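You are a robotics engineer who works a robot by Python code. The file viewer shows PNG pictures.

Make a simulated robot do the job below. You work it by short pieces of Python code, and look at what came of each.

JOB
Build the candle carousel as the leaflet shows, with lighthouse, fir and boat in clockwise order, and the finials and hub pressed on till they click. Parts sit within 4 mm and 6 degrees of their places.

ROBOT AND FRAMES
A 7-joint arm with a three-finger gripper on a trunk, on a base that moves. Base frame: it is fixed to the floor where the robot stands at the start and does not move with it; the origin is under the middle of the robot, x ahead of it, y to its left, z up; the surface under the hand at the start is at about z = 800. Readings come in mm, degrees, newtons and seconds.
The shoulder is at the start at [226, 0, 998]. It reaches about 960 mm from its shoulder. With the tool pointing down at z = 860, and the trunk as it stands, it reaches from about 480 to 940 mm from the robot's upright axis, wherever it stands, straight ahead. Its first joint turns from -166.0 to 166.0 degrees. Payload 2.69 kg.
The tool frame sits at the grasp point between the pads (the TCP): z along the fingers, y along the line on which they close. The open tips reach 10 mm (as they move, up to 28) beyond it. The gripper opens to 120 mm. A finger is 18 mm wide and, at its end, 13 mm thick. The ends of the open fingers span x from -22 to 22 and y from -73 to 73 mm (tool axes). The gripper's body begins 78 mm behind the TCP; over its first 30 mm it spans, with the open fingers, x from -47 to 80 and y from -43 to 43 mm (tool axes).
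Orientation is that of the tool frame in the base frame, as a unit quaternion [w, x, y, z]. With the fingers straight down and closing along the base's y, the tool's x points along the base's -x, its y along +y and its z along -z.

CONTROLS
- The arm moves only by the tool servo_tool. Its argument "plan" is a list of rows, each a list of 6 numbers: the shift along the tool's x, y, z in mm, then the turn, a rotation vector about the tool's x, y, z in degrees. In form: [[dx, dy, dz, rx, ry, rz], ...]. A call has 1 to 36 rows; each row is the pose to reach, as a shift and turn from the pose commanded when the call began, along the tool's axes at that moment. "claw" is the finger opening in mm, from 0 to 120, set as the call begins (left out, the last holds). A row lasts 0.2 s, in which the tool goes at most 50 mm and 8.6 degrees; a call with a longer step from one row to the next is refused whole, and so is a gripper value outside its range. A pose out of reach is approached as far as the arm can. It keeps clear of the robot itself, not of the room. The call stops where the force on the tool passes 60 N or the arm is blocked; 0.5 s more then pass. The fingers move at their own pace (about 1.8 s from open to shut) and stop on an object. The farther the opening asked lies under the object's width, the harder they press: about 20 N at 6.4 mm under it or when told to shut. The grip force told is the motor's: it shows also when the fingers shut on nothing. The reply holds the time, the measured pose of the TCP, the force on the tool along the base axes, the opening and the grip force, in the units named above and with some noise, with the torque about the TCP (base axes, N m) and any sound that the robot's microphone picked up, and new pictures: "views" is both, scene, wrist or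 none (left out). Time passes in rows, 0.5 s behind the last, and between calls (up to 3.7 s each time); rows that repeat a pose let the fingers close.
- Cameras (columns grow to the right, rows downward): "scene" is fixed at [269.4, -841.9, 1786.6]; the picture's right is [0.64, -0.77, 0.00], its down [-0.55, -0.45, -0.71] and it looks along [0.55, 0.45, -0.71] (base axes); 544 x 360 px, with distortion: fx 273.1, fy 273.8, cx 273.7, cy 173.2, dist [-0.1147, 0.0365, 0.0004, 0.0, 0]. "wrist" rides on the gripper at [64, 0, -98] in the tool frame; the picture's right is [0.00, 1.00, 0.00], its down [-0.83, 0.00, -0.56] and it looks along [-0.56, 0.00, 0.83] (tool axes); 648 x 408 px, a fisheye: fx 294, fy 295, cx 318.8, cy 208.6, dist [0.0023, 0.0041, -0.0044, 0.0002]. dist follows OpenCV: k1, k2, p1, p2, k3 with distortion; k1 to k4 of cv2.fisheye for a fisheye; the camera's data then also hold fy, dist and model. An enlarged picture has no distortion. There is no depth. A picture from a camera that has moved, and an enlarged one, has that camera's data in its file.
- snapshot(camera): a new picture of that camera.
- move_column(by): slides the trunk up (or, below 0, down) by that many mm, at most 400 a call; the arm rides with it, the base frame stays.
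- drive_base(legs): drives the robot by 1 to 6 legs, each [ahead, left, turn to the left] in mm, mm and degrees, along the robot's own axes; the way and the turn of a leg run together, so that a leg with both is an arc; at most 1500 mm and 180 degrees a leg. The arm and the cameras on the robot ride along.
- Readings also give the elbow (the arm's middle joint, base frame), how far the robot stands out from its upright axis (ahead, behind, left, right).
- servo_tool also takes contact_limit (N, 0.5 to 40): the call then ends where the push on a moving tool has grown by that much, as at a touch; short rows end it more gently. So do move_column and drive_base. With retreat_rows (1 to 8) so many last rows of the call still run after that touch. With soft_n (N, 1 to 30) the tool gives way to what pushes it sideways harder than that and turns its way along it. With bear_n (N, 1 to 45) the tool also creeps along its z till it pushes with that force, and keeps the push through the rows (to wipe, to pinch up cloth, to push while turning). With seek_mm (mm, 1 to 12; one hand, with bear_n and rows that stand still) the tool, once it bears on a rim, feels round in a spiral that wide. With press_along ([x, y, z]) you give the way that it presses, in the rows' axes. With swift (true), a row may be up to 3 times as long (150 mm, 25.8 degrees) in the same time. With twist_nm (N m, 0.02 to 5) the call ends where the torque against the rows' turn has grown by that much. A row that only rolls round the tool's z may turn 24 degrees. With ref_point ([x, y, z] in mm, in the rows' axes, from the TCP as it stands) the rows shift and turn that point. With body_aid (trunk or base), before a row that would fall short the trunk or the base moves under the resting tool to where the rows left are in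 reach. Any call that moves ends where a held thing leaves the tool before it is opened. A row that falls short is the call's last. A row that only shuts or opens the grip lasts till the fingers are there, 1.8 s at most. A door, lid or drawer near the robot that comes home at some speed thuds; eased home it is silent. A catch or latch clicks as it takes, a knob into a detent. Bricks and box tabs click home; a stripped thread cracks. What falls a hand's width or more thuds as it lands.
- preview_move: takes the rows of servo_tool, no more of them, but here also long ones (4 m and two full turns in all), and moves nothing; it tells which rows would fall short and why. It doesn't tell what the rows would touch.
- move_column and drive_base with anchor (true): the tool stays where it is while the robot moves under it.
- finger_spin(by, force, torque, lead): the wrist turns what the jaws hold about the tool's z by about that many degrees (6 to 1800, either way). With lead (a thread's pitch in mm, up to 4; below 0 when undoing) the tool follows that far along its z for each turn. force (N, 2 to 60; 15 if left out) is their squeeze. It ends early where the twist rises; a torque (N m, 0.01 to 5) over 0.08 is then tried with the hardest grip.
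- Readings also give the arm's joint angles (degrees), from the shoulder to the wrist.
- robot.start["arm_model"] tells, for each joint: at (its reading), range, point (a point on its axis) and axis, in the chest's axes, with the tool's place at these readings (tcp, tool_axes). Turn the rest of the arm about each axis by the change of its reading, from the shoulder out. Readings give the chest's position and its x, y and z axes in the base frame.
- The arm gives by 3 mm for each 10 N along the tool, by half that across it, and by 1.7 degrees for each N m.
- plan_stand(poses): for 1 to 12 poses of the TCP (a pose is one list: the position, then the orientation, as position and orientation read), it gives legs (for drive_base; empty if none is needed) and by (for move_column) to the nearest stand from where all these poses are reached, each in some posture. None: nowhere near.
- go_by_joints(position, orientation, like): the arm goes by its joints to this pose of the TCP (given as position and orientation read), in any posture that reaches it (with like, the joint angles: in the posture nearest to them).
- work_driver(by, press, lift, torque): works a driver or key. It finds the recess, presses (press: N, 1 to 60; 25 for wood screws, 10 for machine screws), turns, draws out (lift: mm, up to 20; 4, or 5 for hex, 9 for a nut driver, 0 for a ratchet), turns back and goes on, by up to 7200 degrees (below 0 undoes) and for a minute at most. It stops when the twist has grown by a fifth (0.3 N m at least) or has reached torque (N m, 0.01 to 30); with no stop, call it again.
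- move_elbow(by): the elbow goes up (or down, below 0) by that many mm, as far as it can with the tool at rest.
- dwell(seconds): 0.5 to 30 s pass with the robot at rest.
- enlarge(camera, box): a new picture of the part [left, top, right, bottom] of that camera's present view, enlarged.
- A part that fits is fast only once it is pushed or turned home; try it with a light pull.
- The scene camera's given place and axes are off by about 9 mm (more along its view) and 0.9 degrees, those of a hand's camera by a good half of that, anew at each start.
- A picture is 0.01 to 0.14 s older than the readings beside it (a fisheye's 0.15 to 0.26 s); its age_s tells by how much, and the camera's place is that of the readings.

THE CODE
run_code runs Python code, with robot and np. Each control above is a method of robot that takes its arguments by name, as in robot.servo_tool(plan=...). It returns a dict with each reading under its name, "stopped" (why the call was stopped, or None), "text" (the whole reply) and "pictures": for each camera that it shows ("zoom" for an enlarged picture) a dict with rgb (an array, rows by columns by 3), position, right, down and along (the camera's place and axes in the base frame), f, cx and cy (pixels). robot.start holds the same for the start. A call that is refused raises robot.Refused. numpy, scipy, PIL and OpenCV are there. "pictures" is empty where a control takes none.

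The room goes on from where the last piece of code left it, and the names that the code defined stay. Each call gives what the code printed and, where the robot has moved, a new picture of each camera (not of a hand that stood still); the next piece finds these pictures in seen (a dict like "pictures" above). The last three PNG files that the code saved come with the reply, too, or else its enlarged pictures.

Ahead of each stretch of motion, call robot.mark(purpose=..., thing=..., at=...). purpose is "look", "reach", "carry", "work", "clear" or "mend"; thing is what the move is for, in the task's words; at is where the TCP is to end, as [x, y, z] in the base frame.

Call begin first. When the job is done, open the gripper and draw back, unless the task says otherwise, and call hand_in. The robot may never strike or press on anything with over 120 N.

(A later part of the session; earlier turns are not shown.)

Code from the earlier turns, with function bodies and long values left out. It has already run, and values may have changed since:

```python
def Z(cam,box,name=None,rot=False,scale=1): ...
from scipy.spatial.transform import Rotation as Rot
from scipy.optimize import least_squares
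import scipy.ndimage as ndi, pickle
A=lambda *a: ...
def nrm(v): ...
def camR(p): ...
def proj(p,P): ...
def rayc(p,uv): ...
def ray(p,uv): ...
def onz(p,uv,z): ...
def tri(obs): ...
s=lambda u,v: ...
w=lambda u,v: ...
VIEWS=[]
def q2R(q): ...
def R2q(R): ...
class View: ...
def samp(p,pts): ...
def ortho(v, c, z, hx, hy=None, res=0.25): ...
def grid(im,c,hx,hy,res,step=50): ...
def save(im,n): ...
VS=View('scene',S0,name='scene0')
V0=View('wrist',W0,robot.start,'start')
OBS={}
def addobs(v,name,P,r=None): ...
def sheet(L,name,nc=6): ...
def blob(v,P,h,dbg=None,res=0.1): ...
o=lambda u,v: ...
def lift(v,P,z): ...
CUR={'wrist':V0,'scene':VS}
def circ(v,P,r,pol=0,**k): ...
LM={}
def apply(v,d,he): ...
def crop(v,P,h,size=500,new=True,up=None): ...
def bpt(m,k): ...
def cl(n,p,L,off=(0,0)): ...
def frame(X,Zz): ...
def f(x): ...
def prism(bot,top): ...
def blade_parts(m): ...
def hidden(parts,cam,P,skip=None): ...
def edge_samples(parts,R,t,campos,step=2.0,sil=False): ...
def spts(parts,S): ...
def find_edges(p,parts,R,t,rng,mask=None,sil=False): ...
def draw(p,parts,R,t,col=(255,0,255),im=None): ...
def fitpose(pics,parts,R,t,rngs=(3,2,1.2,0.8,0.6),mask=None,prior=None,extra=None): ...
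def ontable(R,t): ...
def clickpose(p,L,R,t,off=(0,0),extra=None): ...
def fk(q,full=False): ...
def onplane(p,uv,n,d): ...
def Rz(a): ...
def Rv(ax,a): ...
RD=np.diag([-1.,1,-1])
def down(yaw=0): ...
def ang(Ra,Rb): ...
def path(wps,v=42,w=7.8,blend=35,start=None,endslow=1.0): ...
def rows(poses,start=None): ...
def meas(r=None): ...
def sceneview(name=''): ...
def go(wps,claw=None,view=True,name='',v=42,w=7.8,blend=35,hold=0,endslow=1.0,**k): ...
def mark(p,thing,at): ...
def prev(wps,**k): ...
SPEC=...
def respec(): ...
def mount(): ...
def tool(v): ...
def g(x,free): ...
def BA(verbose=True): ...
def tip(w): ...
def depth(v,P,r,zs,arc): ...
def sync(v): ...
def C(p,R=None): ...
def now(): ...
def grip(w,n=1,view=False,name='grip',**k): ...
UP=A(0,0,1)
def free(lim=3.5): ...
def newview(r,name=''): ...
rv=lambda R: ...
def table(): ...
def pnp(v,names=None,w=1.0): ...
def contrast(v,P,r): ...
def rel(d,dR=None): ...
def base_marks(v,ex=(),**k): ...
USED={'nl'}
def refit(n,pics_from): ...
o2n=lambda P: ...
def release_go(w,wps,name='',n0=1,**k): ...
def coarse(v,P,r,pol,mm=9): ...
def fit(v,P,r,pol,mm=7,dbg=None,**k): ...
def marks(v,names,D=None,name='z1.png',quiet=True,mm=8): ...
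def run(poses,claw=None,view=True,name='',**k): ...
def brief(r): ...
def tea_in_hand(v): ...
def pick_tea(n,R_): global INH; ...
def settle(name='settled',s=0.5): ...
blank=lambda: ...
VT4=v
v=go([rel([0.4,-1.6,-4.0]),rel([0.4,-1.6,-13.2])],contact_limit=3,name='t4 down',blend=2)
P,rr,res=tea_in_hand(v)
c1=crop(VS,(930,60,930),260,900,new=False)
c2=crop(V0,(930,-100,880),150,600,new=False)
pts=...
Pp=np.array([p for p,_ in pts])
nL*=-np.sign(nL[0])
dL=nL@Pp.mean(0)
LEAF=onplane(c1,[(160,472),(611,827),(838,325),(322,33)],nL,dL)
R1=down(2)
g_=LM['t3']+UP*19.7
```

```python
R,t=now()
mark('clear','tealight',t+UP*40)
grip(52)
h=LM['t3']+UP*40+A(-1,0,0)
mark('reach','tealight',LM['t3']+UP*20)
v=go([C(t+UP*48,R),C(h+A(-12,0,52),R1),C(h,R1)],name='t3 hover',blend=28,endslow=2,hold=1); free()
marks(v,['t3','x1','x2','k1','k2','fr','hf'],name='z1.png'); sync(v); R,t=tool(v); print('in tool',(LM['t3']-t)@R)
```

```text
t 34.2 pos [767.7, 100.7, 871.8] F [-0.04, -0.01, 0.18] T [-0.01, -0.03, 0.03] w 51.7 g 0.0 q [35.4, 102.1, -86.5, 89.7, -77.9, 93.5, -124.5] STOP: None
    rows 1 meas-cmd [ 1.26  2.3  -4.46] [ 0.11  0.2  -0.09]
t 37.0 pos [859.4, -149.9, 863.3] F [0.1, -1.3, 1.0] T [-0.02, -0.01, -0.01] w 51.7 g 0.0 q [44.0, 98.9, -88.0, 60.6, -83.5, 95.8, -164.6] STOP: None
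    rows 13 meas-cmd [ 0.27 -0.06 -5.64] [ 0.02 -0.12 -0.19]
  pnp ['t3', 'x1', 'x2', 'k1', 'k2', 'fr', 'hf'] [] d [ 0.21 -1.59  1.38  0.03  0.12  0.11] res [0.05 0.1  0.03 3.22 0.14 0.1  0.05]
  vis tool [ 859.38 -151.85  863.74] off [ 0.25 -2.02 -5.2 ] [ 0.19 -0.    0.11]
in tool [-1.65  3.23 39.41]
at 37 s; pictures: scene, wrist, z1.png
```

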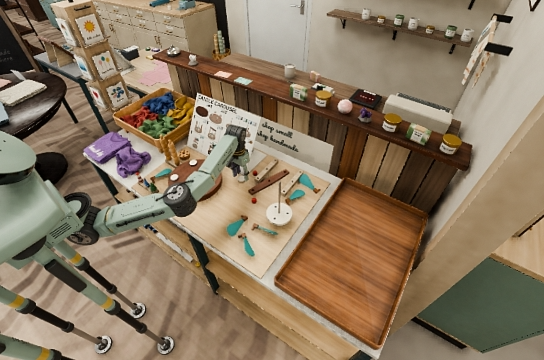

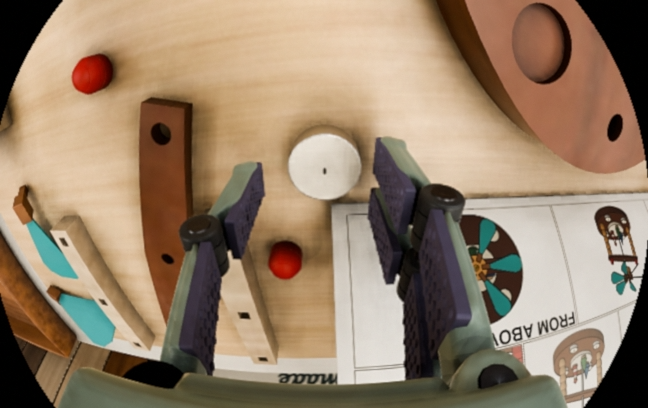

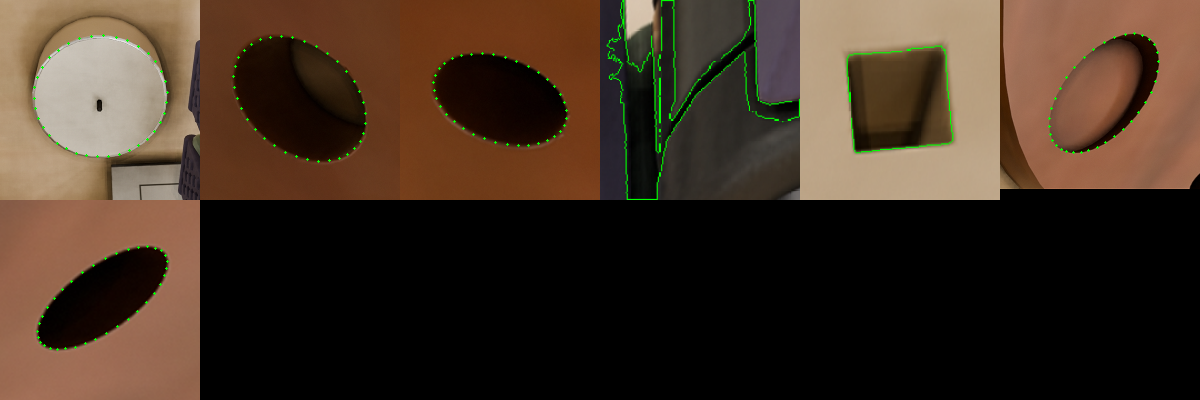

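```python
OBS.pop((v.id,'k1')); pnp(v); sync(v); VT3=v
for P,h in (((800,-285,818),20),((918,-178,818),20),((850,-243,815),35),((925,-258,815),45),((940,-410,820),70),((1045,-425,825),70)): v.zat(P,h)
v=pick_tea('t3',R1)
marks(v,['x1','k2','fr','hf'],name=None); sync(v)
R,t=tool(v); P,rr,res=fit(v,LM['t3'],19,-1,4); INH=(P-t)@R; print(P,rr,res,INH)
R,t=now(); R1=down(-5)
h=LM['fr']+UP*(16.3+6)-R1@INH
mark('carry','tealight',h-UP*12)
v=go([C(A(t[0]-2,t[1],h[2]+20)),C(h+UP*18,R1),C(h)],name='t3 over fr',blend=[20,14],v=40,endslow=1.5,hold=1); free()
marks(v,['c','hf','x1','hn'],name='z1.png'); sync(v)
P,rr,res=tea_in_hand(v); print('tea',P,rr,res,'to recess',LM['fr']-P)
Pb,rb,res=circ(v,P-UP*16.3,19,0,arc=(125,225),fixr=True,rng=2); print('bottom',Pb,res,LM['fr']-Pb)
Pr,rb,res=circ(v,LM['fr'],20,0,arc=(135,215),fixr=True,rng=1.5); print('recess edge',Pr-LM['fr'],res)
```

```text
vis tool [ 859.37 -151.72  863.72] off [ 0.24 -1.89 -5.23] [0.16 0.   0.11]
t 38.1 pos [861.1, -146.0, 843.3] F [-0.3, -0.5, 0.9] T [0.03, 0.0, -0.01] w 51.7 g 0.2 q [43.9, 97.4, -88.9, 61.4, -84.3, 94.3, -163.8] STOP: None
    rows 2 meas-cmd [ 0.25  0.72 -5.96] [-0.06 -0.46 -0.29]
t 39.3 pos [861.0, -145.9, 843.6] F [-0.11, 0.14, 0.24] T [-0.03, 0.0, 0.02] w 36.7 g 9.5 q [43.7, 97.3, -88.7, 60.8, -84.0, 94.5, -164.7] STOP: None
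    rows 1 meas-cmd [ 0.15  0.82 -5.66] [ 0.39 -0.11  0.29]
  pnp ['x1', 'fr', 'hf'] ['k2:rej'] d [ 0.72 -2.15 -1.86  0.1   0.05  0.04] res [0.03 0.06 0.05]
  vis tool [ 861.51 -147.27  842.58] off [ 0.66 -0.55 -6.68] [ 0.41 -0.02  0.48]
[ 861.31 -147.15  824.34] 18.835623553621595 0.09840400111717032 [ 0.2   0.04 18.25]
t 41.3 pos [780.3, -49.1, 883.2] F [0.9, -0.3, -0.3] T [-0.04, 0.0, 0.02] w 36.7 g 9.6 q [49.5, 101.7, -84.8, 87.4, -78.7, 96.1, -135.5] STOP: None
    rows 9 meas-cmd [ 1.24  1.2  -5.87] [-0.04  0.12  0.09]
  pnp ['c', 'hf', 'x1'] ['hn:out'] d [-0.04  1.03 -0.21 -0.03 -0.08 -0.01] res [0.03 0.04 0.02]
  vis tool [779.66 -48.04 882.49] off [ 0.6   2.27 -6.58] [-0.05  0.12  0.21]
tea [779.47 -48.55 864.25] 19.025389427991875 0.07617088442364839 to recess [  0.05  -2.24 -22.4 ]
bottom [779.49 -48.69 847.95] 0.030513402273496422 [ 0.03 -2.1  -6.1 ]
recess edge [ 0.04 -0.04  0.  ] 0.027312111023549634
at 41 s; pictures: scene, wrist, z1.png
```

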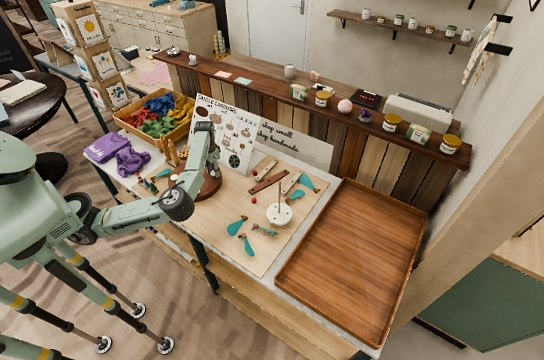

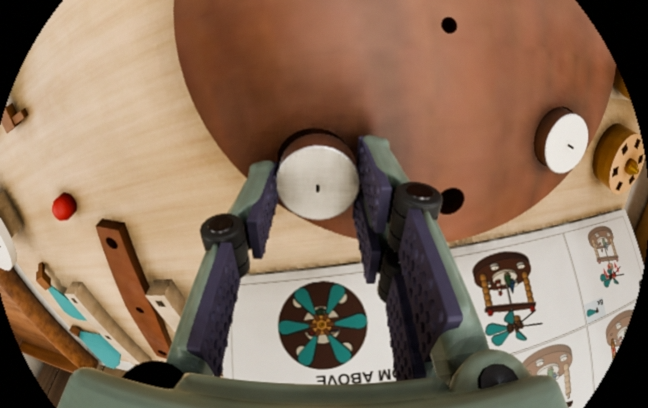

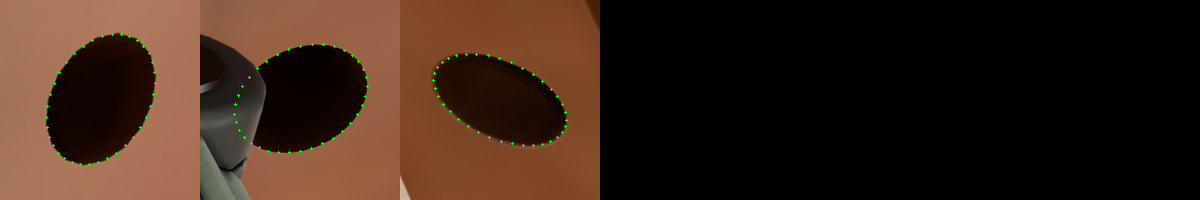

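```python
USED.add('fr')
v=go([rel([0.0,-2.0,-3.0]),rel([0.0,-2.0,-12.0])],contact_limit=3,name='t3 down',blend=1.5)
marks(v,['c','hf','x1'],name=None); sync(v); P,rr,res=tea_in_hand(v); print('tea',P,rr,res,'to recess',LM['fr']-P)
save(crop(v,P,45,400)['rgb'],'z1.png')
BA(); table()
vs=sceneview(); RC=crop(vs,(802,-430,950),160,900); save(RC['rgb'],'z2.png')
```

```text
t 42.3 pos [780.4, -50.4, 871.1] F [0.3, 0.0, 0.1] T [0.02, 0.03, 0.0] w 36.7 g 9.3 q [49.8, 100.9, -85.5, 87.9, -79.5, 95.2, -135.5] STOP: None
    rows 2 meas-cmd [ 1.34  1.9  -5.97] [-0.04  0.12  0.09]
  pnp ['c', 'hf', 'x1'] [] d [-0.3   1.07 -1.21 -0.03  0.03  0.  ] res [0.07 0.08 0.02]
  vis tool [780.69 -50.54 870.91] off [ 1.63  1.76 -6.16] [-0.03  0.18  0.23]
tea [780.48 -51.03 852.67] 19.01580706550359 0.06922418670211711 to recess [ -0.95   0.24 -10.82]
he [ 0.93 -0.84 -0.71  0.29 -0.23 -0.37] +- [0.92 0.94 0.97 0.06 0.07 0.08] mount [ 65.09   0.93 -98.13]
sc [-5.19 -9.73  9.45 -0.86 -0.27  0.01]
z {'bar': 820.57, 'base': 842.66, 'plate0': 857.55, 'rack': 830.33, 'tea': 825.35} +- [1.07 1.04 1.08 1.08 1.06]
rms 0.067 worst [((0, 't4'), 0.21), ((9, 't4'), 0.21), ((0, 't2'), 0.18), ((0, 'fr'), 0.16)]
 view 17 t4 over fl [ 0.36  0.07 -1.5   0.04  0.06  0.01] vis-cmd [ 0.17  1.27 -4.17] [0.17 0.23 0.22]
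 view 18 t4 down [-0.2   0.14  0.07  0.   -0.01  0.  ] vis-cmd [ 0.51  1.2  -4.12] [0.2  0.23 0.22]
 view 19 t3 hover [ 0.1  -0.48  1.93 -0.02  0.03  0.08] vis-cmd [ 0.23 -1.09 -4.6 ] [ 0.1  -0.06  0.09]
 view 20 grip [ 0.44 -1.01 -1.23 -0.03 -0.06  0.02] vis-cmd [ 0.6   0.38 -5.91] [ 0.31 -0.15  0.44]
 view 21 t3 over fr [-0.09  1.19  0.54 -0.   -0.07 -0.02] vis-cmd [ 0.5   2.45 -5.87] [-0.04  0.15  0.22]
 view 22 t3 down [-0.33  1.27 -0.46  0.    0.03 -0.02] vis-cmd [ 1.54  1.97 -5.45] [-0.03  0.22  0.24]
c [709.57  19.07 842.7 ] +- [0.97 0.97 1.04] span 195.93
1 start      17 read [0. 0. 0.] [0. 0. 0.] cam [ 0.87  1.17 -0.52] [0.02 0.02 0.3 ] vis [ 1.06  0.77 -1.76] [ 0.01 -0.05  0.26]
2 t1 hover   8 read [ 1.5  1.6 -0.6] [-0.34  0.    0.  ] cam [ 0.41  1.32 -1.29] [-0.1  -0.01  0.35] vis [ 2.02  0.33 -0.35] [-0.27 -0.03  0.25]
3 t1 over nl 7 read [ 2.01  0.48 -1.43] [-0.08 -0.12  0.2 ] cam [ 1.26  0.54 -2.06] [-0.15 -0.16  0.56] vis [ 0.13 -0.01 -0.97] [-0.12 -0.07  0.45]
5 t1 hover2  4 read [0.77 1.2  0.99] [-0.08  0.07  0.03] cam [ 2.3  -0.1  -0.29] [-0.11  0.11  0.07] vis [1.3  0.55 0.29] [-0.03 -0.1   0.35]
6 grip       1 read [ 0.04  0.44 -0.44] [ 0.22  0.14 -0.09] cam [ 0.25  1.15 -1.86] [0.27 0.14 0.22] vis [ 0.55  0.67 -1.44] [0.25 0.1  0.19]
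7 t1 over nl 5 read [ 0.81  0.54 -1.8 ] [0.22 0.03 0.03] cam [ 0.48 -0.25 -1.26] [ 0.17 -0.02  0.2 ] vis [1.03 0.11 0.87] [0.07 0.11 0.21]
8 t1 down    5 read [0. 0. 0.] [0. 0. 0.] cam [ 0.41 -0.01  0.51] [ 0.02 -0.01  0.22] vis [ 0.08 -0.58 -0.52] [-0.04 -0.05  0.18]
9 t2 hover   7 read [ 1.17  0.17 -0.85] [-0.02 -0.11 -0.13] cam [ 2.37  0.25 -0.31] [-0.09 -0.12  0.02] vis [1.94 0.27 0.95] [ 0.17 -0.08  0.1 ]
10 grip       4 read [ 1.25  1.29 -1.63] [-0.15 -0.21  0.38] cam [ 1.5   1.58 -1.83] [ 0.03 -0.18  0.5 ] vis [ 2.01  1.5  -2.3 ] [ 0.04 -0.23  0.52]
11 t2 over nr 4 read [ 1.58  1.08 -1.84] [-0.02 -0.08  0.05] cam [ 1.88  1.29 -0.15] [-0.01 -0.18  0.32] vis [ 2.17  1.98 -0.82] [-0.05 -0.1   0.27]
12 settled    4 read [ 1.58  1.18 -2.04] [-0.02 -0.08  0.05] cam [ 1.88  1.37 -0.35] [-0.02 -0.18  0.32] vis [ 2.32  1.43 -1.03] [-0.01 -0.15  0.27]
13 t2 down    4 read [ 1.28  2.08 -2.02] [-0.02 -0.08  0.05] cam [ 1.    0.92 -3.83] [ 0.01 -0.1   0.23] vis [ 1.51  0.76 -4.19] [ 0.04 -0.15  0.27]
15 t4 hover   3 read [ 2.13  0.37 -4.65] [ 0.17 -0.14 -0.09] cam [ 2.44  0.01 -5.15] [ 0.16 -0.05  0.07] vis [ 1.39 -0.06 -4.66] [0.07 0.02 0.1 ]
16 grip       2 read [ 0.52 -0.58 -4.19] [0.06 0.05 0.29] cam [ 2.46 -0.52 -3.4 ] [0.13 0.05 0.5 ] vis [ 1.66 -0.06 -5.36] [0.14 0.18 0.53]
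17 t4 over fl 3 read [ 0.96  0.8  -3.45] [ 0.11  0.2  -0.09] cam [-0.12  1.08 -2.63] [0.11 0.19 0.19] vis [ 0.17  1.27 -4.17] [0.17 0.23 0.22]
18 t4 down    2 read [ 0.66  0.1  -3.46] [ 0.11  0.2  -0.09] cam [ 0.71  1.07 -4.19] [0.2  0.23 0.23] vis [ 0.51  1.2  -4.12] [0.2  0.23 0.22]
19 t3 hover   6 read [ 0.27 -0.06 -5.64] [ 0.02 -0.12 -0.19] cam [ 0.1  -0.68 -6.55] [ 0.03 -0.04  0.13] vis [ 0.23 -1.09 -4.6 ] [ 0.1  -0.06  0.09]
20 grip       3 read [ 0.15  0.82 -5.66] [ 0.39 -0.11  0.29] cam [ 0.11  1.5  -4.72] [ 0.35 -0.12  0.48] vis [ 0.6   0.38 -5.91] [ 0.31 -0.15  0.44]
21 t3 over fr 3 read [ 1.24  1.2  -5.87] [-0.04  0.12  0.09] cam [ 0.6   1.41 -6.41] [0.03 0.14 0.25] vis [ 0.5   2.45 -5.87] [-0.04  0.15  0.22]
22 t3 down    3 read [ 1.34  1.9  -5.97] [-0.04  0.12  0.09] cam [ 1.87  0.63 -4.98] [-0.05  0.22  0.21] vis [ 1.54  1.97 -5.45] [-0.03  0.22  0.24]
at 42 s; pictures: scene, wrist, z1.png, z2.png
```

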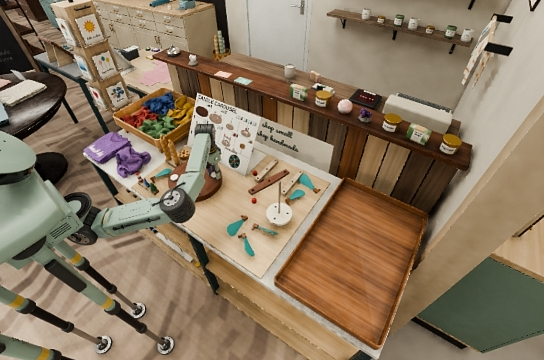

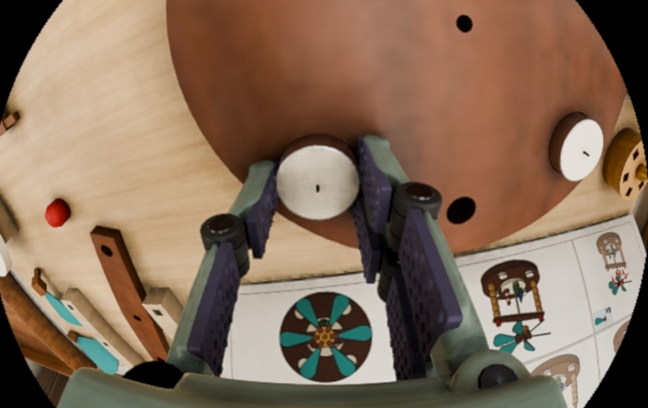

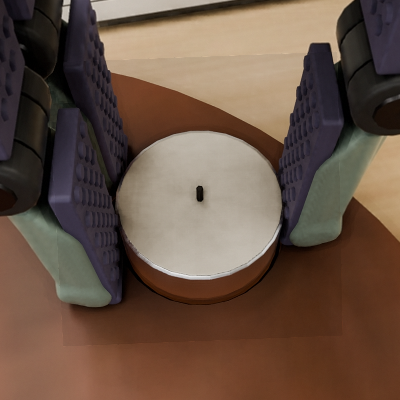

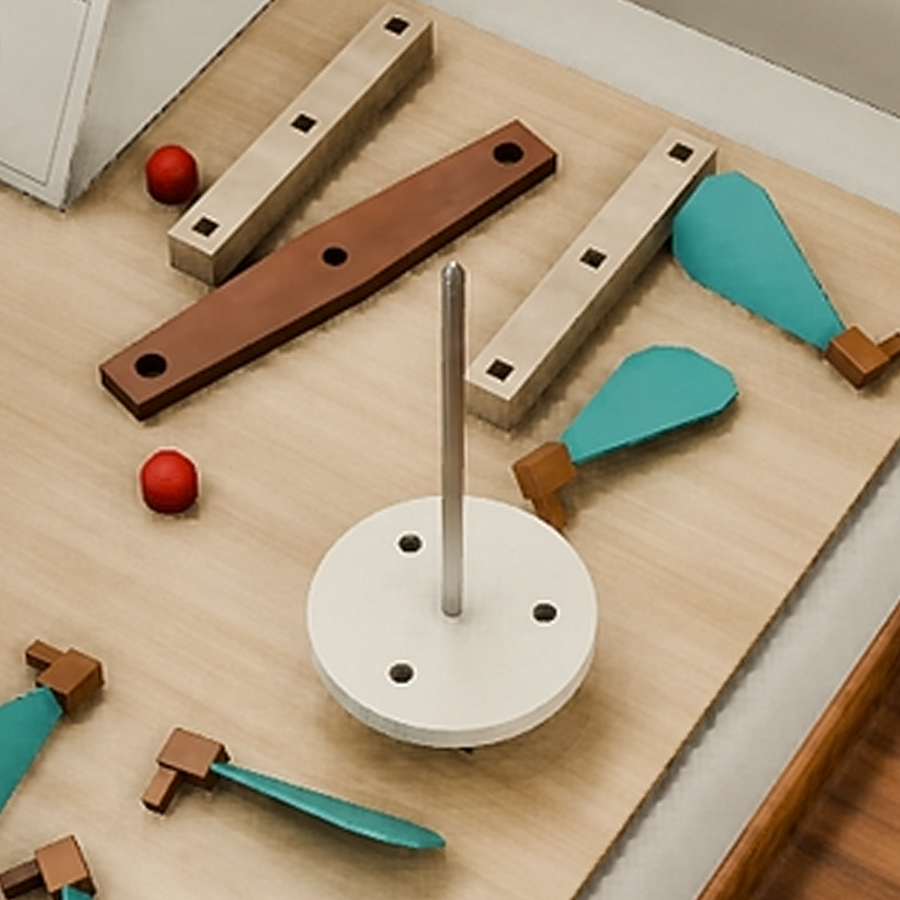

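```python
ZT=LM['t2'][2]-16.3; zp=LM['p1'][2]; D=[]
for n,uv in (('p1',(401,673)),('p2',(545,612)),('p3',(409,543))):
    P,rr,res=circ(vs,onz(RC,uv,zp)[0],4.4,1,dbg=D); print(n,P,rr,res); 
    if n!='p1': LM[n]=P; addobs(vs,n,P,rr); SPEC[n]=SPEC['p1']
pc=(LM['p1']+LM['p2']+LM['p3'])/3; print(pc,[np.linalg.norm(LM[n]-pc) for n in('p1','p2','p3')],[np.degrees(np.arctan2(*(LM[n]-pc)[1::-1])) for n in('p1','p2','p3')])
print(circ(vs,pc,55,0,rng=3,dbg=D)); print(circ(VT4,pc,55,0,rng=3,dbg=D))
def onaxis(p,uv,P0,d=UP):
    r_=ray(p,uv)[0]; s=np.linalg.lstsq(np.stack([d,-r_],1),p['position']-P0,rcond=None)[0]; X=P0+d*s[0]; return X,np.linalg.norm(X-p['position']-r_*s[1])
print(onaxis(RC,(454,262),pc))
a=crop(vs,pc+UP*190,25,500); b=crop(VIEWS[13],pc-UP*15,60,500,new=False); c=crop(V0,pc+UP*190,30,500,new=False)
sheet([a['rgb'],b['rgb'],c['rgb']],'z1.png',3); RA,RB=a,b
print(proj(b,[pc+UP*z for z in (0,-10,-20,-48)]))
```

```text
p1 [ 765.41 -435.74  857.55] 4.262278688634678 0.05998349664475176
p2 [ 820.57 -460.99  857.55] 4.283342907295749 0.0945306111139419
p3 [ 814.77 -400.51  857.55] 4.194973184292183 0.08966614638409515
[ 800.19 -432.55  857.55] [np.float64(35.14001191717886), np.float64(34.98762848772825), np.float64(35.19984010535521)] [np.float64(-174.12468464346105), np.float64(-54.381031272434846), np.float64(65.53261158192764)]
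(array([ 800.2 , -432.43,  857.55]), np.float64(54.85098303243912), 0.0670655569281193)
(array([ 799.82, -433.2 ,  857.55]), np.float64(55.05510908466308), 0.10882699338617924)
(array([ 800.19, -432.55, 1051.9 ]), np.float64(0.5884207279176846))
[[249.5  188.86]
 [249.5  229.41]
 [249.5  269.47]
 [249.5  379.15]]
at 42 s; pictures: z1.png
```

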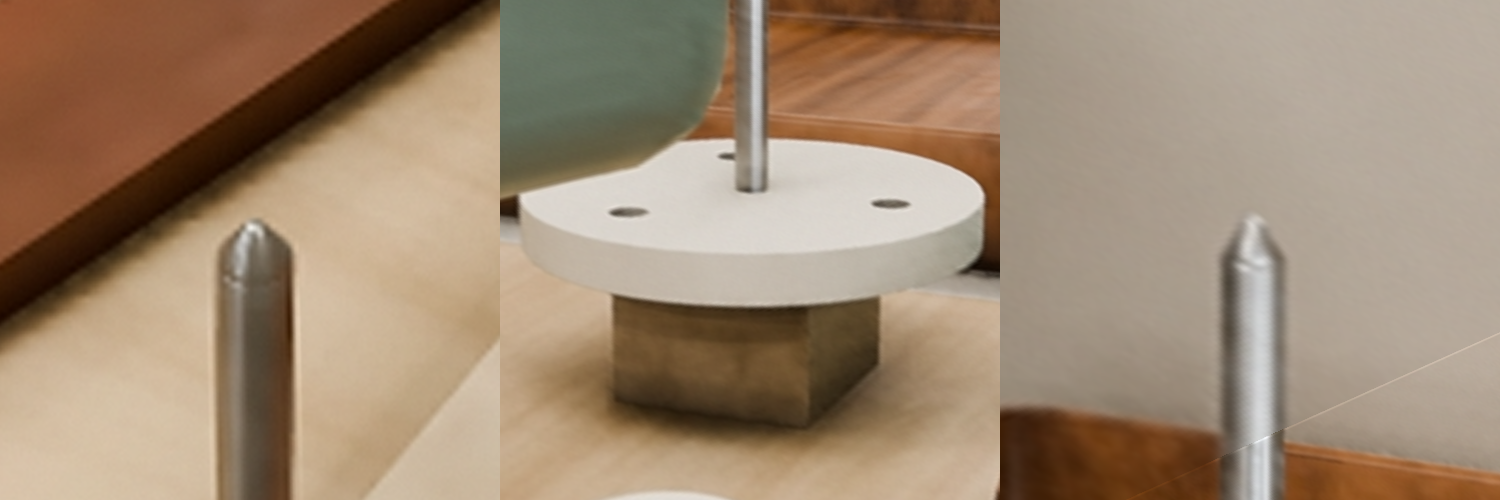

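```python
def tilted(yaw,th): return Rz(yaw)@Rv([0,1,0],-th)@RD   # fingers point along azimuth yaw, camera low and behind
R1=tilted(-22,27); print(R1[:,2]); PC=pc.copy()
G=A(pc[0],pc[1],1024); a=R1[:,2]
sync(v); R,t=now()
wps=[C(t+UP*55,R),C(G-135*a+A(0,20,-25),R1),C(G-60*a,R1)]
prev(wps+[C(G,R1),C(G+UP*60,R1)],v=45)
mark('clear','tealight',t+UP*40)
grip(50)
mark('reach','spindle with plate',G)
v=go(wps,claw=44,name='spindle hover',blend=[22,45],v=45,endslow=2,hold=1) if False else None
ps=path(wps,45,7.8,[22,45],endslow=2); print(len(ps))
v=run(ps+[ps[-1]],name='spindle hover'); free()
marks(v,['x1','x2','k2','k5','p1','p2','p3'],name='z1.png'); sync(v)
```

```text
[ 0.42 -0.17 -0.89]
  vis tool [780.6  -50.33 871.62] off [ 1.54  1.97 -5.45] [-0.03  0.22  0.24]
15 every row is in reach
t 42.9 pos [780.5, -50.4, 871.1] F [0.14, 0.11, 0.02] T [0.02, 0.02, -0.01] w 50.2 g 0.1 q [49.8, 100.9, -85.5, 87.9, -79.5, 95.2, -135.6] STOP: None
    rows 1 meas-cmd [ 1.44  1.9  -5.97] [-0.04  0.12  0.09]
14
t 46.0 pos [774.0, -424.1, 1078.0] F [0.3, -0.2, 0.5] T [0.02, -0.03, 0.0] w 50.2 g 0.1 q [72.9, 109.2, -71.3, 61.0, -87.9, 88.6, -166.0] STOP: None
    rows 15 meas-cmd [ 0.61  0.22 -4.91] [-0.09 -0.14 -0.06]
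  pnp ['x1', 'x2', 'k2', 'k5', 'p2', 'p3'] ['p1:out'] d [-0.05  1.29 -0.48  0.1  -0.04 -0.09] res [0.07 0.04 0.13 0.25 0.1  0.1 ]
  vis tool [ 774.49 -422.94 1076.75] off [ 1.1   1.37 -6.15] [-0.22 -0.01  0.23]
at 46 s; pictures: scene, wrist, z1.png
```

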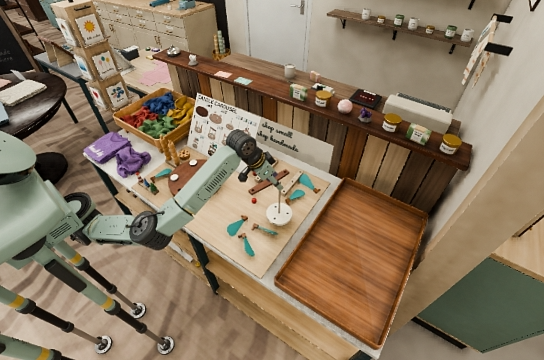

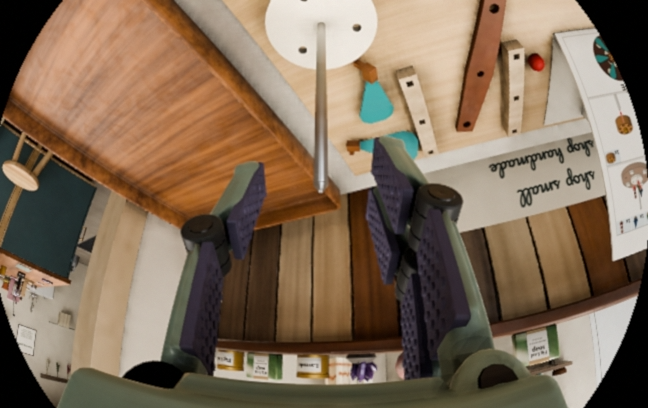

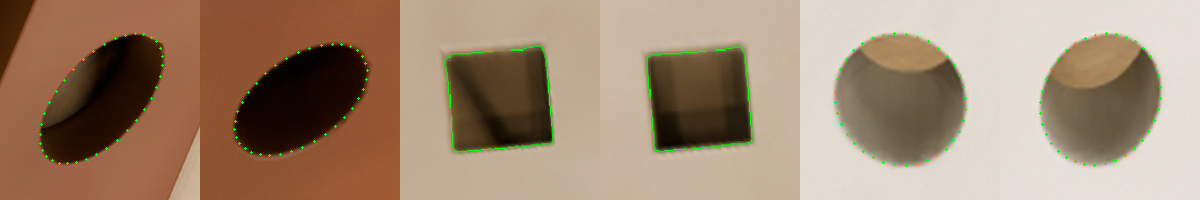

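```python
def rod_obs(v,P0,d,r,ss,rng=3.0,new=True):
    """rays through the middle of a rod's outline at stations ss; returns list (s, point on the middle ray, half width, lateral dir)"""
    out=[]; d=nrm(d)
    for s in ss:
        P=P0+d*s; n=nrm(np.cross(d,P-v.t)); rr=r(s) if callable(r) else r; h=rr+rng+1.5
        uv=proj(v.pic(),P)[0]; H,W=v.full['rgb'].shape[:2]
        if not(6<uv[0]<W-6 and 6<uv[1]<H-6): continue
        box=np.array([P+n*h+d*2,P-n*h+d*2,P+n*h-d*2,P-n*h-d*2]); p=v.best(box)
        if new and CUR[v.cam] is v and (p is None or p['f']<900): v.zat(P,max(h*1.5,22)); p=v.best(box)
        p=p or v.pic(); g=np.arange(-h,h,0.04); px=np.linalg.norm(P-v.t)/p['f']
        im=samp(p,P+g[None,:,None]*n+np.linspace(-1.5,1.5,7)[:,None,None]*d).mean(0); lp=np.log(im+25); ft=np.c_[(lp-lp.mean(1,keepdims=True))*3,lp.mean(1)]
        gr=np.linalg.norm(ndi.gaussian_filter1d(ft,px/0.04*1.0,axis=0,order=1,mode='nearest'),axis=1)/0.04
        best=None; w0=int(round(2*rr/0.04)); dw=int((0.06*2*rr+0.1)/0.04)
        for w in range(w0-dw,w0+dw+1):
            sc=np.sqrt(gr[:-w]*gr[w:]); k=sc.argmax()
            if best is None or sc[k]>best[0]: best=(sc[k],(g[k]+g[k+w])/2,w*0.02)
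        out.append((s,P+n*best[1],best[2],n,best[0],v.t.copy()))
    return out
def rod_fit(obs,P0,d,prior=(5,3)):
    d=nrm(d); e1=nrm(np.cross([0,1,0],d)); e2=np.cross(d,e1)
    def g(x):
        return np.r_[[((P0+d*o[0]+e1*(x[0]+x[2]*o[0]/57.3)+e2*(x[1]+x[3]*o[0]/57.3))-o[1])@o[3]/0.1 for o in obs],x[:2]/prior[0],x[2:]/prior[1]]
    so=least_squares(g,np.zeros(4),loss='cauchy',f_scale=1.5); x=so.x
    return P0+e1*x[0]+e2*x[1],nrm(d+e1*x[2]/57.3+e2*x[3]/57.3),so.fun[:-4]*0.1
vs=sceneview(); VSP=v
ow=rod_obs(v,PC,UP,3.87,np.arange(15,186,28)); os_=rod_obs(vs,PC,UP,3.87,np.arange(15,186,28))
print([round(o[2],2) for o in ow],[round(o[2],2) for o in os_])
P,d,e=rod_fit(ow+os_,PC,UP); print(P,d*57.3,e)
R,t=tool(v); print('G in tool',(P+d*(1024-P[2])-t)@R)
# new landmarks: the other rack holes and the crossbar's far hole
D=[]
for n,uv,z in (('k3',(396,26),LM['k1'][2]),('k4',(499,370),LM['k1'][2]),('k6',(680,152),LM['k1'][2])):
    LM[n]=onz(RC,uv,z)[0]; marks(vs,[n],D=D,name=None)
LM['x3']=onz(RC,(508,152),LM['x1'][2])[0]; SPEC['x3']=SPEC['x1']; marks(vs,['x3','x1','x2','k1','k2','k5','p1','p2','p3'],D=D,name=None)
marks(v,['k3','k4','k6','x3','k1'],D=D,name='z1.png'); pnp(v)
for P_,h in (((940,-410,820),70),((1045,-425,825),70)): v.zat(P_,h)
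```

```text
[3.94, 3.94, 3.94, 3.94, 3.94, 3.92, 3.8] [3.9, 3.76, 3.86, 3.82, 3.8, 3.6, 3.6]
[ 800.55 -432.54  857.55] [ 0.18  0.08 57.3 ] [ 0.02  0.01  0.   -0.01 -0.06 -0.05  0.1   0.01 -0.04  0.    0.06 -0.02 -4.88 -4.14]
G in tool [-0.84  1.37 59.78]
  marks [] ['k3:rej']
  marks ['k4'] []
  marks ['k6'] []
  marks ['x3', 'x1', 'k1', 'k5', 'p1', 'p2', 'p3'] ['x2:rej', 'k2:rej']
  pnp ['k3', 'k4', 'k6', 'x3', 'k1'] [] d [ 0.05  0.85 -1.66  0.05  0.09 -0.03] res [0.2  0.16 0.01 0.41 0.09]
at 46 s; pictures: z1.png
```

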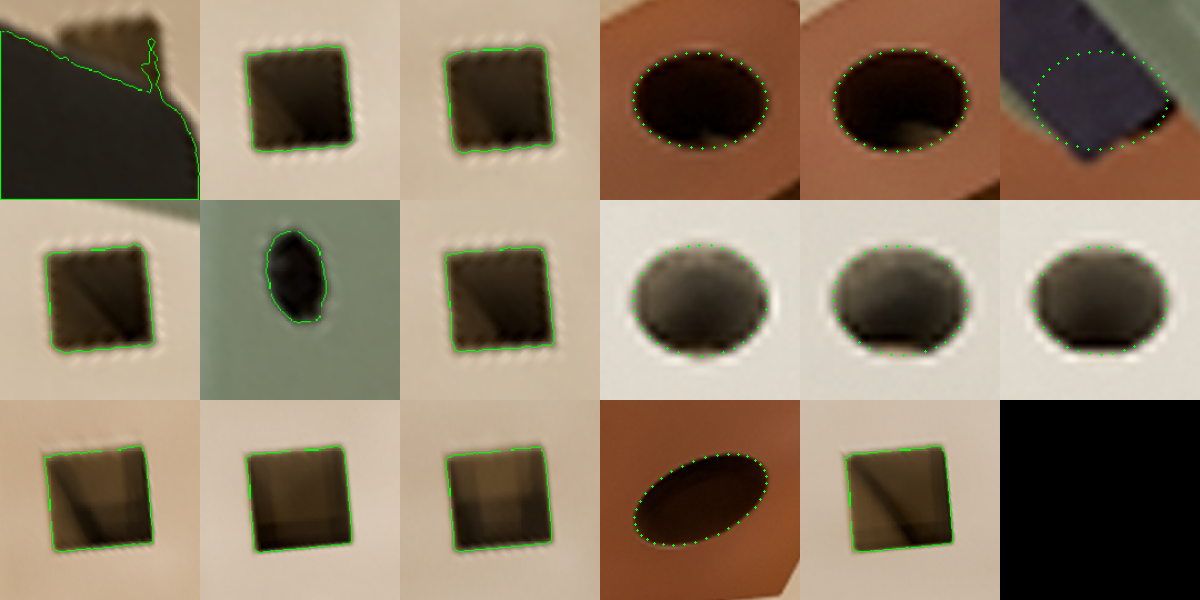

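```python
BA(False); sync(v)
ow=rod_obs(v,PC,UP,3.9,np.arange(15,160,28)); os_=rod_obs(vs,PC,UP,3.87,np.arange(15,130,28)); P,d,e=rod_fit(ow+os_,PC,UP); PC=P; G=P+d*(1024-P[2]); print(G,d*57.3)
v=go([C(G,R1)],claw=24,contact_limit=4,name='spindle at'); free()
marks(v,['x1','x2','k2','k5','x3','k4','p2','p3'],name=None); sync(v)
ow=rod_obs(v,PC,UP,3.9,np.arange(40,160,28)); P,d,e=rod_fit(ow+os_,PC,UP); R,t=tool(v); print('G in tool',(P+d*(1024-P[2])-t)@R,e); blank()
```

```text
vis tool [ 774.48 -423.84 1076.97] off [ 1.09  0.48 -5.93] [-0.11  0.03  0.25]
[ 800.21 -432.71 1024.  ] [ 0.03  0.08 57.3 ]
t 48.8 pos [798.7, -431.9, 1024.0] F [0.4, -0.7, 0.3] T [-0.02, -0.01, -0.02] w 24.0 g 0.1 q [71.0, 105.2, -74.5, 60.6, -90.5, 84.2, -165.9] STOP: None
    rows 4 meas-cmd [-0.43  1.29 -5.93] [-0.16 -0.32 -0.05]
  pnp ['x1', 'x2', 'k2', 'k5', 'x3', 'k4', 'p2', 'p3'] [] d [ 0.03  0.29 -0.35 -0.01 -0.1   0.08] res [0.02 0.03 0.03 0.04 0.04 0.06 0.02 0.03]
  vis tool [ 799.22 -431.33 1025.26] off [ 0.09  1.87 -4.67] [-0.21 -0.22  0.25]
G in tool [-0.64 -1.05  1.75] [ 0.04  0.   -0.05 -0.06  0.08 -0.02  0.02  0.02 -0.02 -0.  ]
at 49 s; pictures: scene, wrist
```

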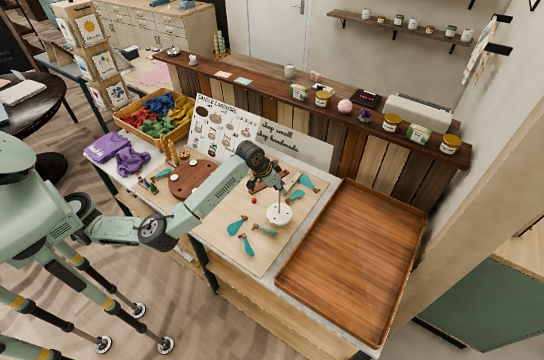

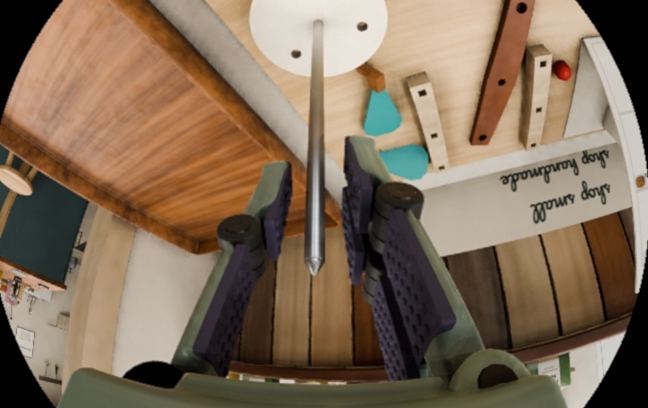

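```python
v=grip(0,view=True,name='spindle grip')
marks(v,['x1','x2','k2','k5','x3','k4'],name=None); sync(v); R,t=tool(v)
H0=[fit(v,LM[n],*SPEC[n],3)[0] for n in ('p2','p3')]; print([h-LM[n] for h,n in zip(H0,('p2','p3'))])
ROT_IN={n:(LM[n]-t)@R for n in('p1','p2','p3')}; ROT_IN['c']=(PC-t)@R; ROT_IN['up']=UP@R
mark('carry','spindle with plate',A(LM['c'][0],LM['c'][1],1030))
v=go([rel([0,0,52])],v=20,name='spindle lifted',contact_limit=8); 
vs=sceneview(); save(crop(vs,PC+UP*20,90,600)['rgb'],'z1.png')
```

```text
t 49.5 pos [799.9, -431.5, 1025.0] F [0.23, -0.2, 0.25] T [0.06, -0.04, -0.04] w 7.6 g 20.1 q [70.6, 105.2, -74.5, 59.8, -90.3, 84.5, -166.1] STOP: None
    rows 1 meas-cmd [ 0.77  1.69 -4.93] [ 0.34 -0.05  0.06]
  pnp ['x2', 'k2', 'k5', 'x3', 'k4'] ['x1:out'] d [ 0.68 -0.18 -0.57  0.04 -0.12 -0.05] res [0.03 0.02 0.04 0.05 0.02]
  vis tool [ 800.83 -431.57 1024.52] off [ 1.71  1.62 -5.41] [ 0.07 -0.01  0.22]
[array([ 0.24, -0.12,  0.  ]), array([-0.16,  0.03,  0.  ])]
t 52.0 pos [800.7, -432.4, 1077.6] F [-0.3, 0.8, -1.6] T [-0.01, 0.01, 0.0] w 7.6 g 19.5 q [66.9, 109.9, -73.4, 51.4, -88.6, 88.4, -169.9] STOP: None
    rows 5 meas-cmd [ 1.57  0.79 -4.33] [ 0.21 -0.03  0.14]
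at 52 s; pictures: scene, wrist, z1.png
```

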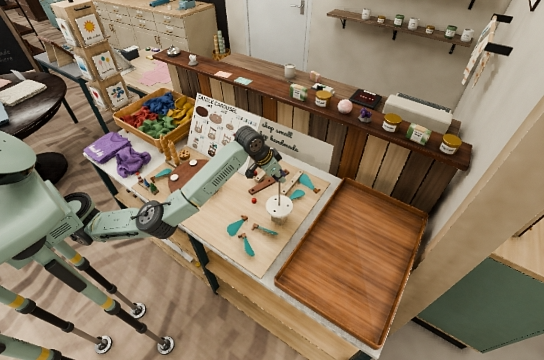

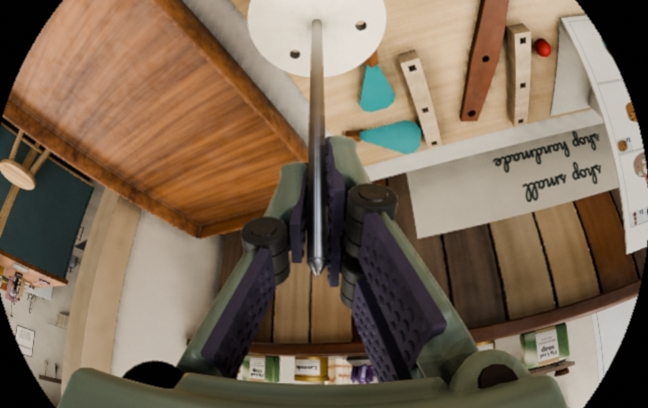

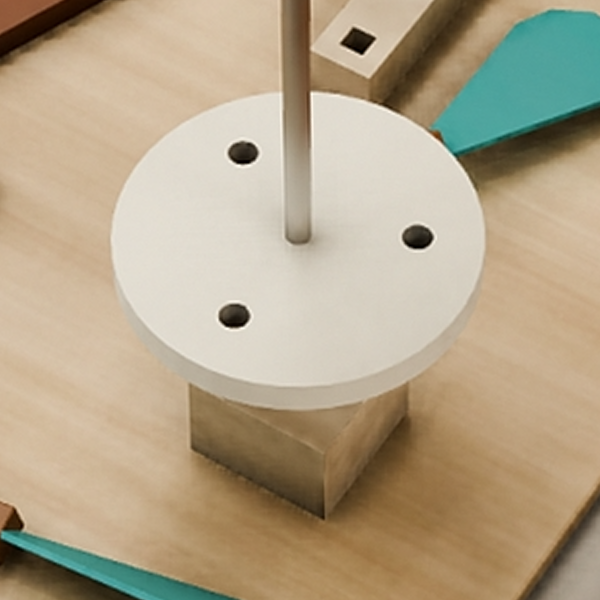

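```python
def rotor_pose(views,c,d,spin,srange=(40,150),holes=(0,1,2),dbg=None,prior=(3,1.0,3),mm=4):
    """c: plate-top centre, d: axis, spin: azimuth of hole 0 (deg)"""
    def hp(c,d,spin,k):
        e=A(np.cos(np.radians(spin+120*k)),np.sin(np.radians(spin+120*k)),0); e=nrm(e-d*(e@d)); return c+35.1*e
    HO=[]; RO=[]
    for u in views:
        for k in holes:
            P=hp(c,d,spin,k); uv=proj(u.pic(),P)[0]; H,W=u.full['rgb'].shape[:2]
            if not(8<uv[0]<W-8 and 8<uv[1]<H-8): continue
            Q,rr,res=fit(u,P,4.3,1,mm,dbg=dbg)
            if abs(rr-4.3)<0.25 and res<0.12 and np.percentile(contrast(u,Q,rr),25)>0.2: HO.append((u,k,nrm(Q-u.t)))
        RO+=rod_obs(u,c,d,3.9,np.arange(srange[0],srange[1],27))
    def un(x): return c+x[:3],nrm(d+A(x[3],x[4],0)/57.3),spin+x[5]
    def g(x):
        c1,d1,s1=un(x); e=[]
        for u,k,r_ in HO: q=hp(c1,d1,s1,k)-u.t; e+=list((q-r_*np.linalg.norm(q))/0.1)
        e+=[((c1+d1*o[0])-o[1])@o[3]/0.12 for o in RO]
        return np.r_[e,x[:3]/prior[0],x[3:5]/prior[1],x[5]/prior[2]]
    so=least_squares(g,np.zeros(6),loss='soft_l1'); so=least_squares(g,so.x,loss='cauchy',f_scale=1.5); c1,d1,s1=un(so.x)
    print('  rotor',c1,'tilt',d1[:2]*57.3,'spin',round(s1,2),'holes',[(u.cam[0],k) for u,k,_ in HO],'res',np.abs(so.fun[:-6]*0.1).round(2).tolist())
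    return c1,d1,s1
marks(v,['x2','k2','k5','x3','k4','k6'],name=None); sync(v); R,t=tool(v)
c_,d_,s_=rotor_pose([v,vs],t+R@ROT_IN['c'],R@ROT_IN['up'],65.6,srange=(30,140))
RIN=((c_-t)@R,d_@R,A(np.cos(np.radians(s_)),np.sin(np.radians(s_)),0)@R); print(RIN)
POSTAZ=np.degrees(np.arctan2(*(LM['hf']-LM['hn'])[1::-1])); print(POSTAZ)
def align(u,w): return Rot.align_vectors([nrm(w)],[nrm(u)])[0].as_matrix()
R2=Rz(POSTAZ+30-s_)@align(d_,UP)@R
h=LM['c']+UP*(11+37+5)-R2@RIN[0]; print(h)
prev([C(t+UP*15+A(0,25,0)),C(h+UP*28,R2),C(h,R2)],v=40)
c1=crop(vs,(722,200,960),70,500); c2=crop(VS,(722,200,960),70,500,new=False); sheet([c1['rgb'],c2['rgb']],'z1.png',2)
```

```text
pnp ['x2', 'k2', 'k5', 'x3', 'k4', 'k6'] [] d [ 1.45 -0.26 -2.32  0.06 -0.04 -0.07] res [0.06 0.03 0.04 0.05 0.03 0.05]
  vis tool [ 800.51 -431.42 1075.26] off [ 1.38  1.78 -6.67] [-0.02  0.09  0.24]
  rotor [ 799.08 -433.1   910.93] tilt [0.22 0.63] spin 65.97 holes [('w', 0), ('w', 2), ('s', 0), ('s', 1), ('s', 2)] res [0.8, 0.08, 0.38, 0.84, 0.47, 0.58, 0.06, 0.09, 0.0, 0.17, 0.04, 0.08, 0.05, 0.14, 0.03, 0.01, 0.0, 0.02, 0.03, 0.05, 0.02, 0.06, 0.06, 0.03, 0.07]
(array([ 75.  ,  -2.27, 146.22]), array([-0.45,  0.01, -0.89]), array([-0.03,  1.  ,  0.02]))
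4.953789168475356
[ 710.13   18.55 1060.07]
14 every row is in reach
at 52 s; pictures: scene, wrist, z1.png
```

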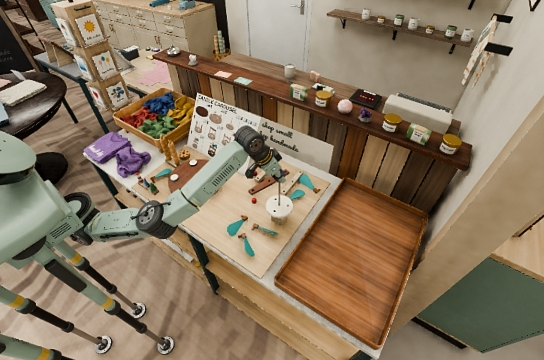

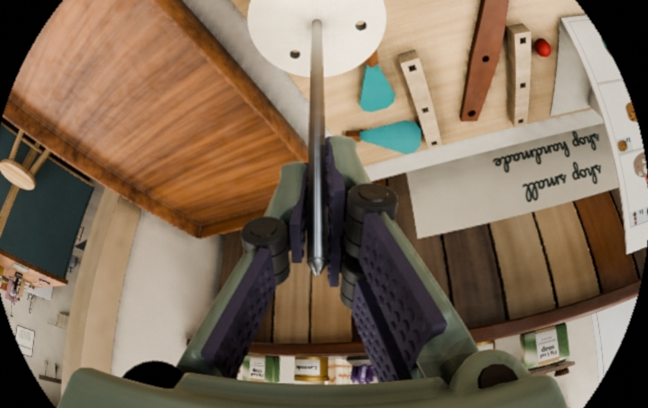

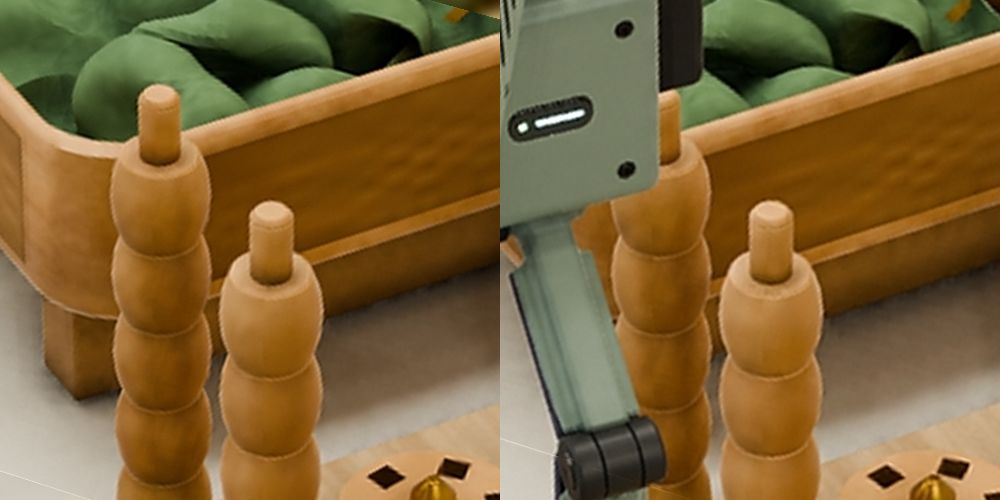

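```python
v=go([C(t+UP*17+A(0,25,0)),C(h+UP*30,R2),C(h,R2)],v=40,blend=[15,28],endslow=2,name='rotor over c'); free(4)
v=settle('rotor over c'); vs=sceneview()
marks(v,['hf','x1','x2','k1','k2','x3'],name='z1.png'); sync(v)
save(crop(vs,LM['c']+UP*40,110,600)['rgb'],'z2.png')
```

```text
t 55.5 pos [707.1, 18.2, 1061.2] F [-0.7, 0.2, -0.7] T [0.0, 0.0, 0.01] w 7.6 g 20.2 q [47.2, 121.0, -71.4, 102.1, -81.2, 108.9, -69.9] STOP: None
    rows 16 meas-cmd [-1.65  1.43 -5.55] [ 0.24 -0.09  0.01]
t 56.0 pos [707.2, 18.0, 1061.6] F [0.09, -0.09, -0.98] T [-0.02, -0.01, 0.02] w 7.6 g 19.9 q [47.2, 121.0, -71.4, 102.1, -81.1, 108.9, -69.9] STOP: None
  pnp ['hf'] ['x1:rej', 'x2:rej', 'k1:rej', 'k2:rej', 'x3:rej'] d [ 0.55 -0.24  0.17 -0.09  0.02  0.04] res [0.01]
  vis tool [ 709.32   18.2  1060.7 ] off [ 0.57  1.43 -6.04] [ 0.21 -0.12  0.3 ]
at 56 s; pictures: scene, wrist, z1.png, z2.png
```

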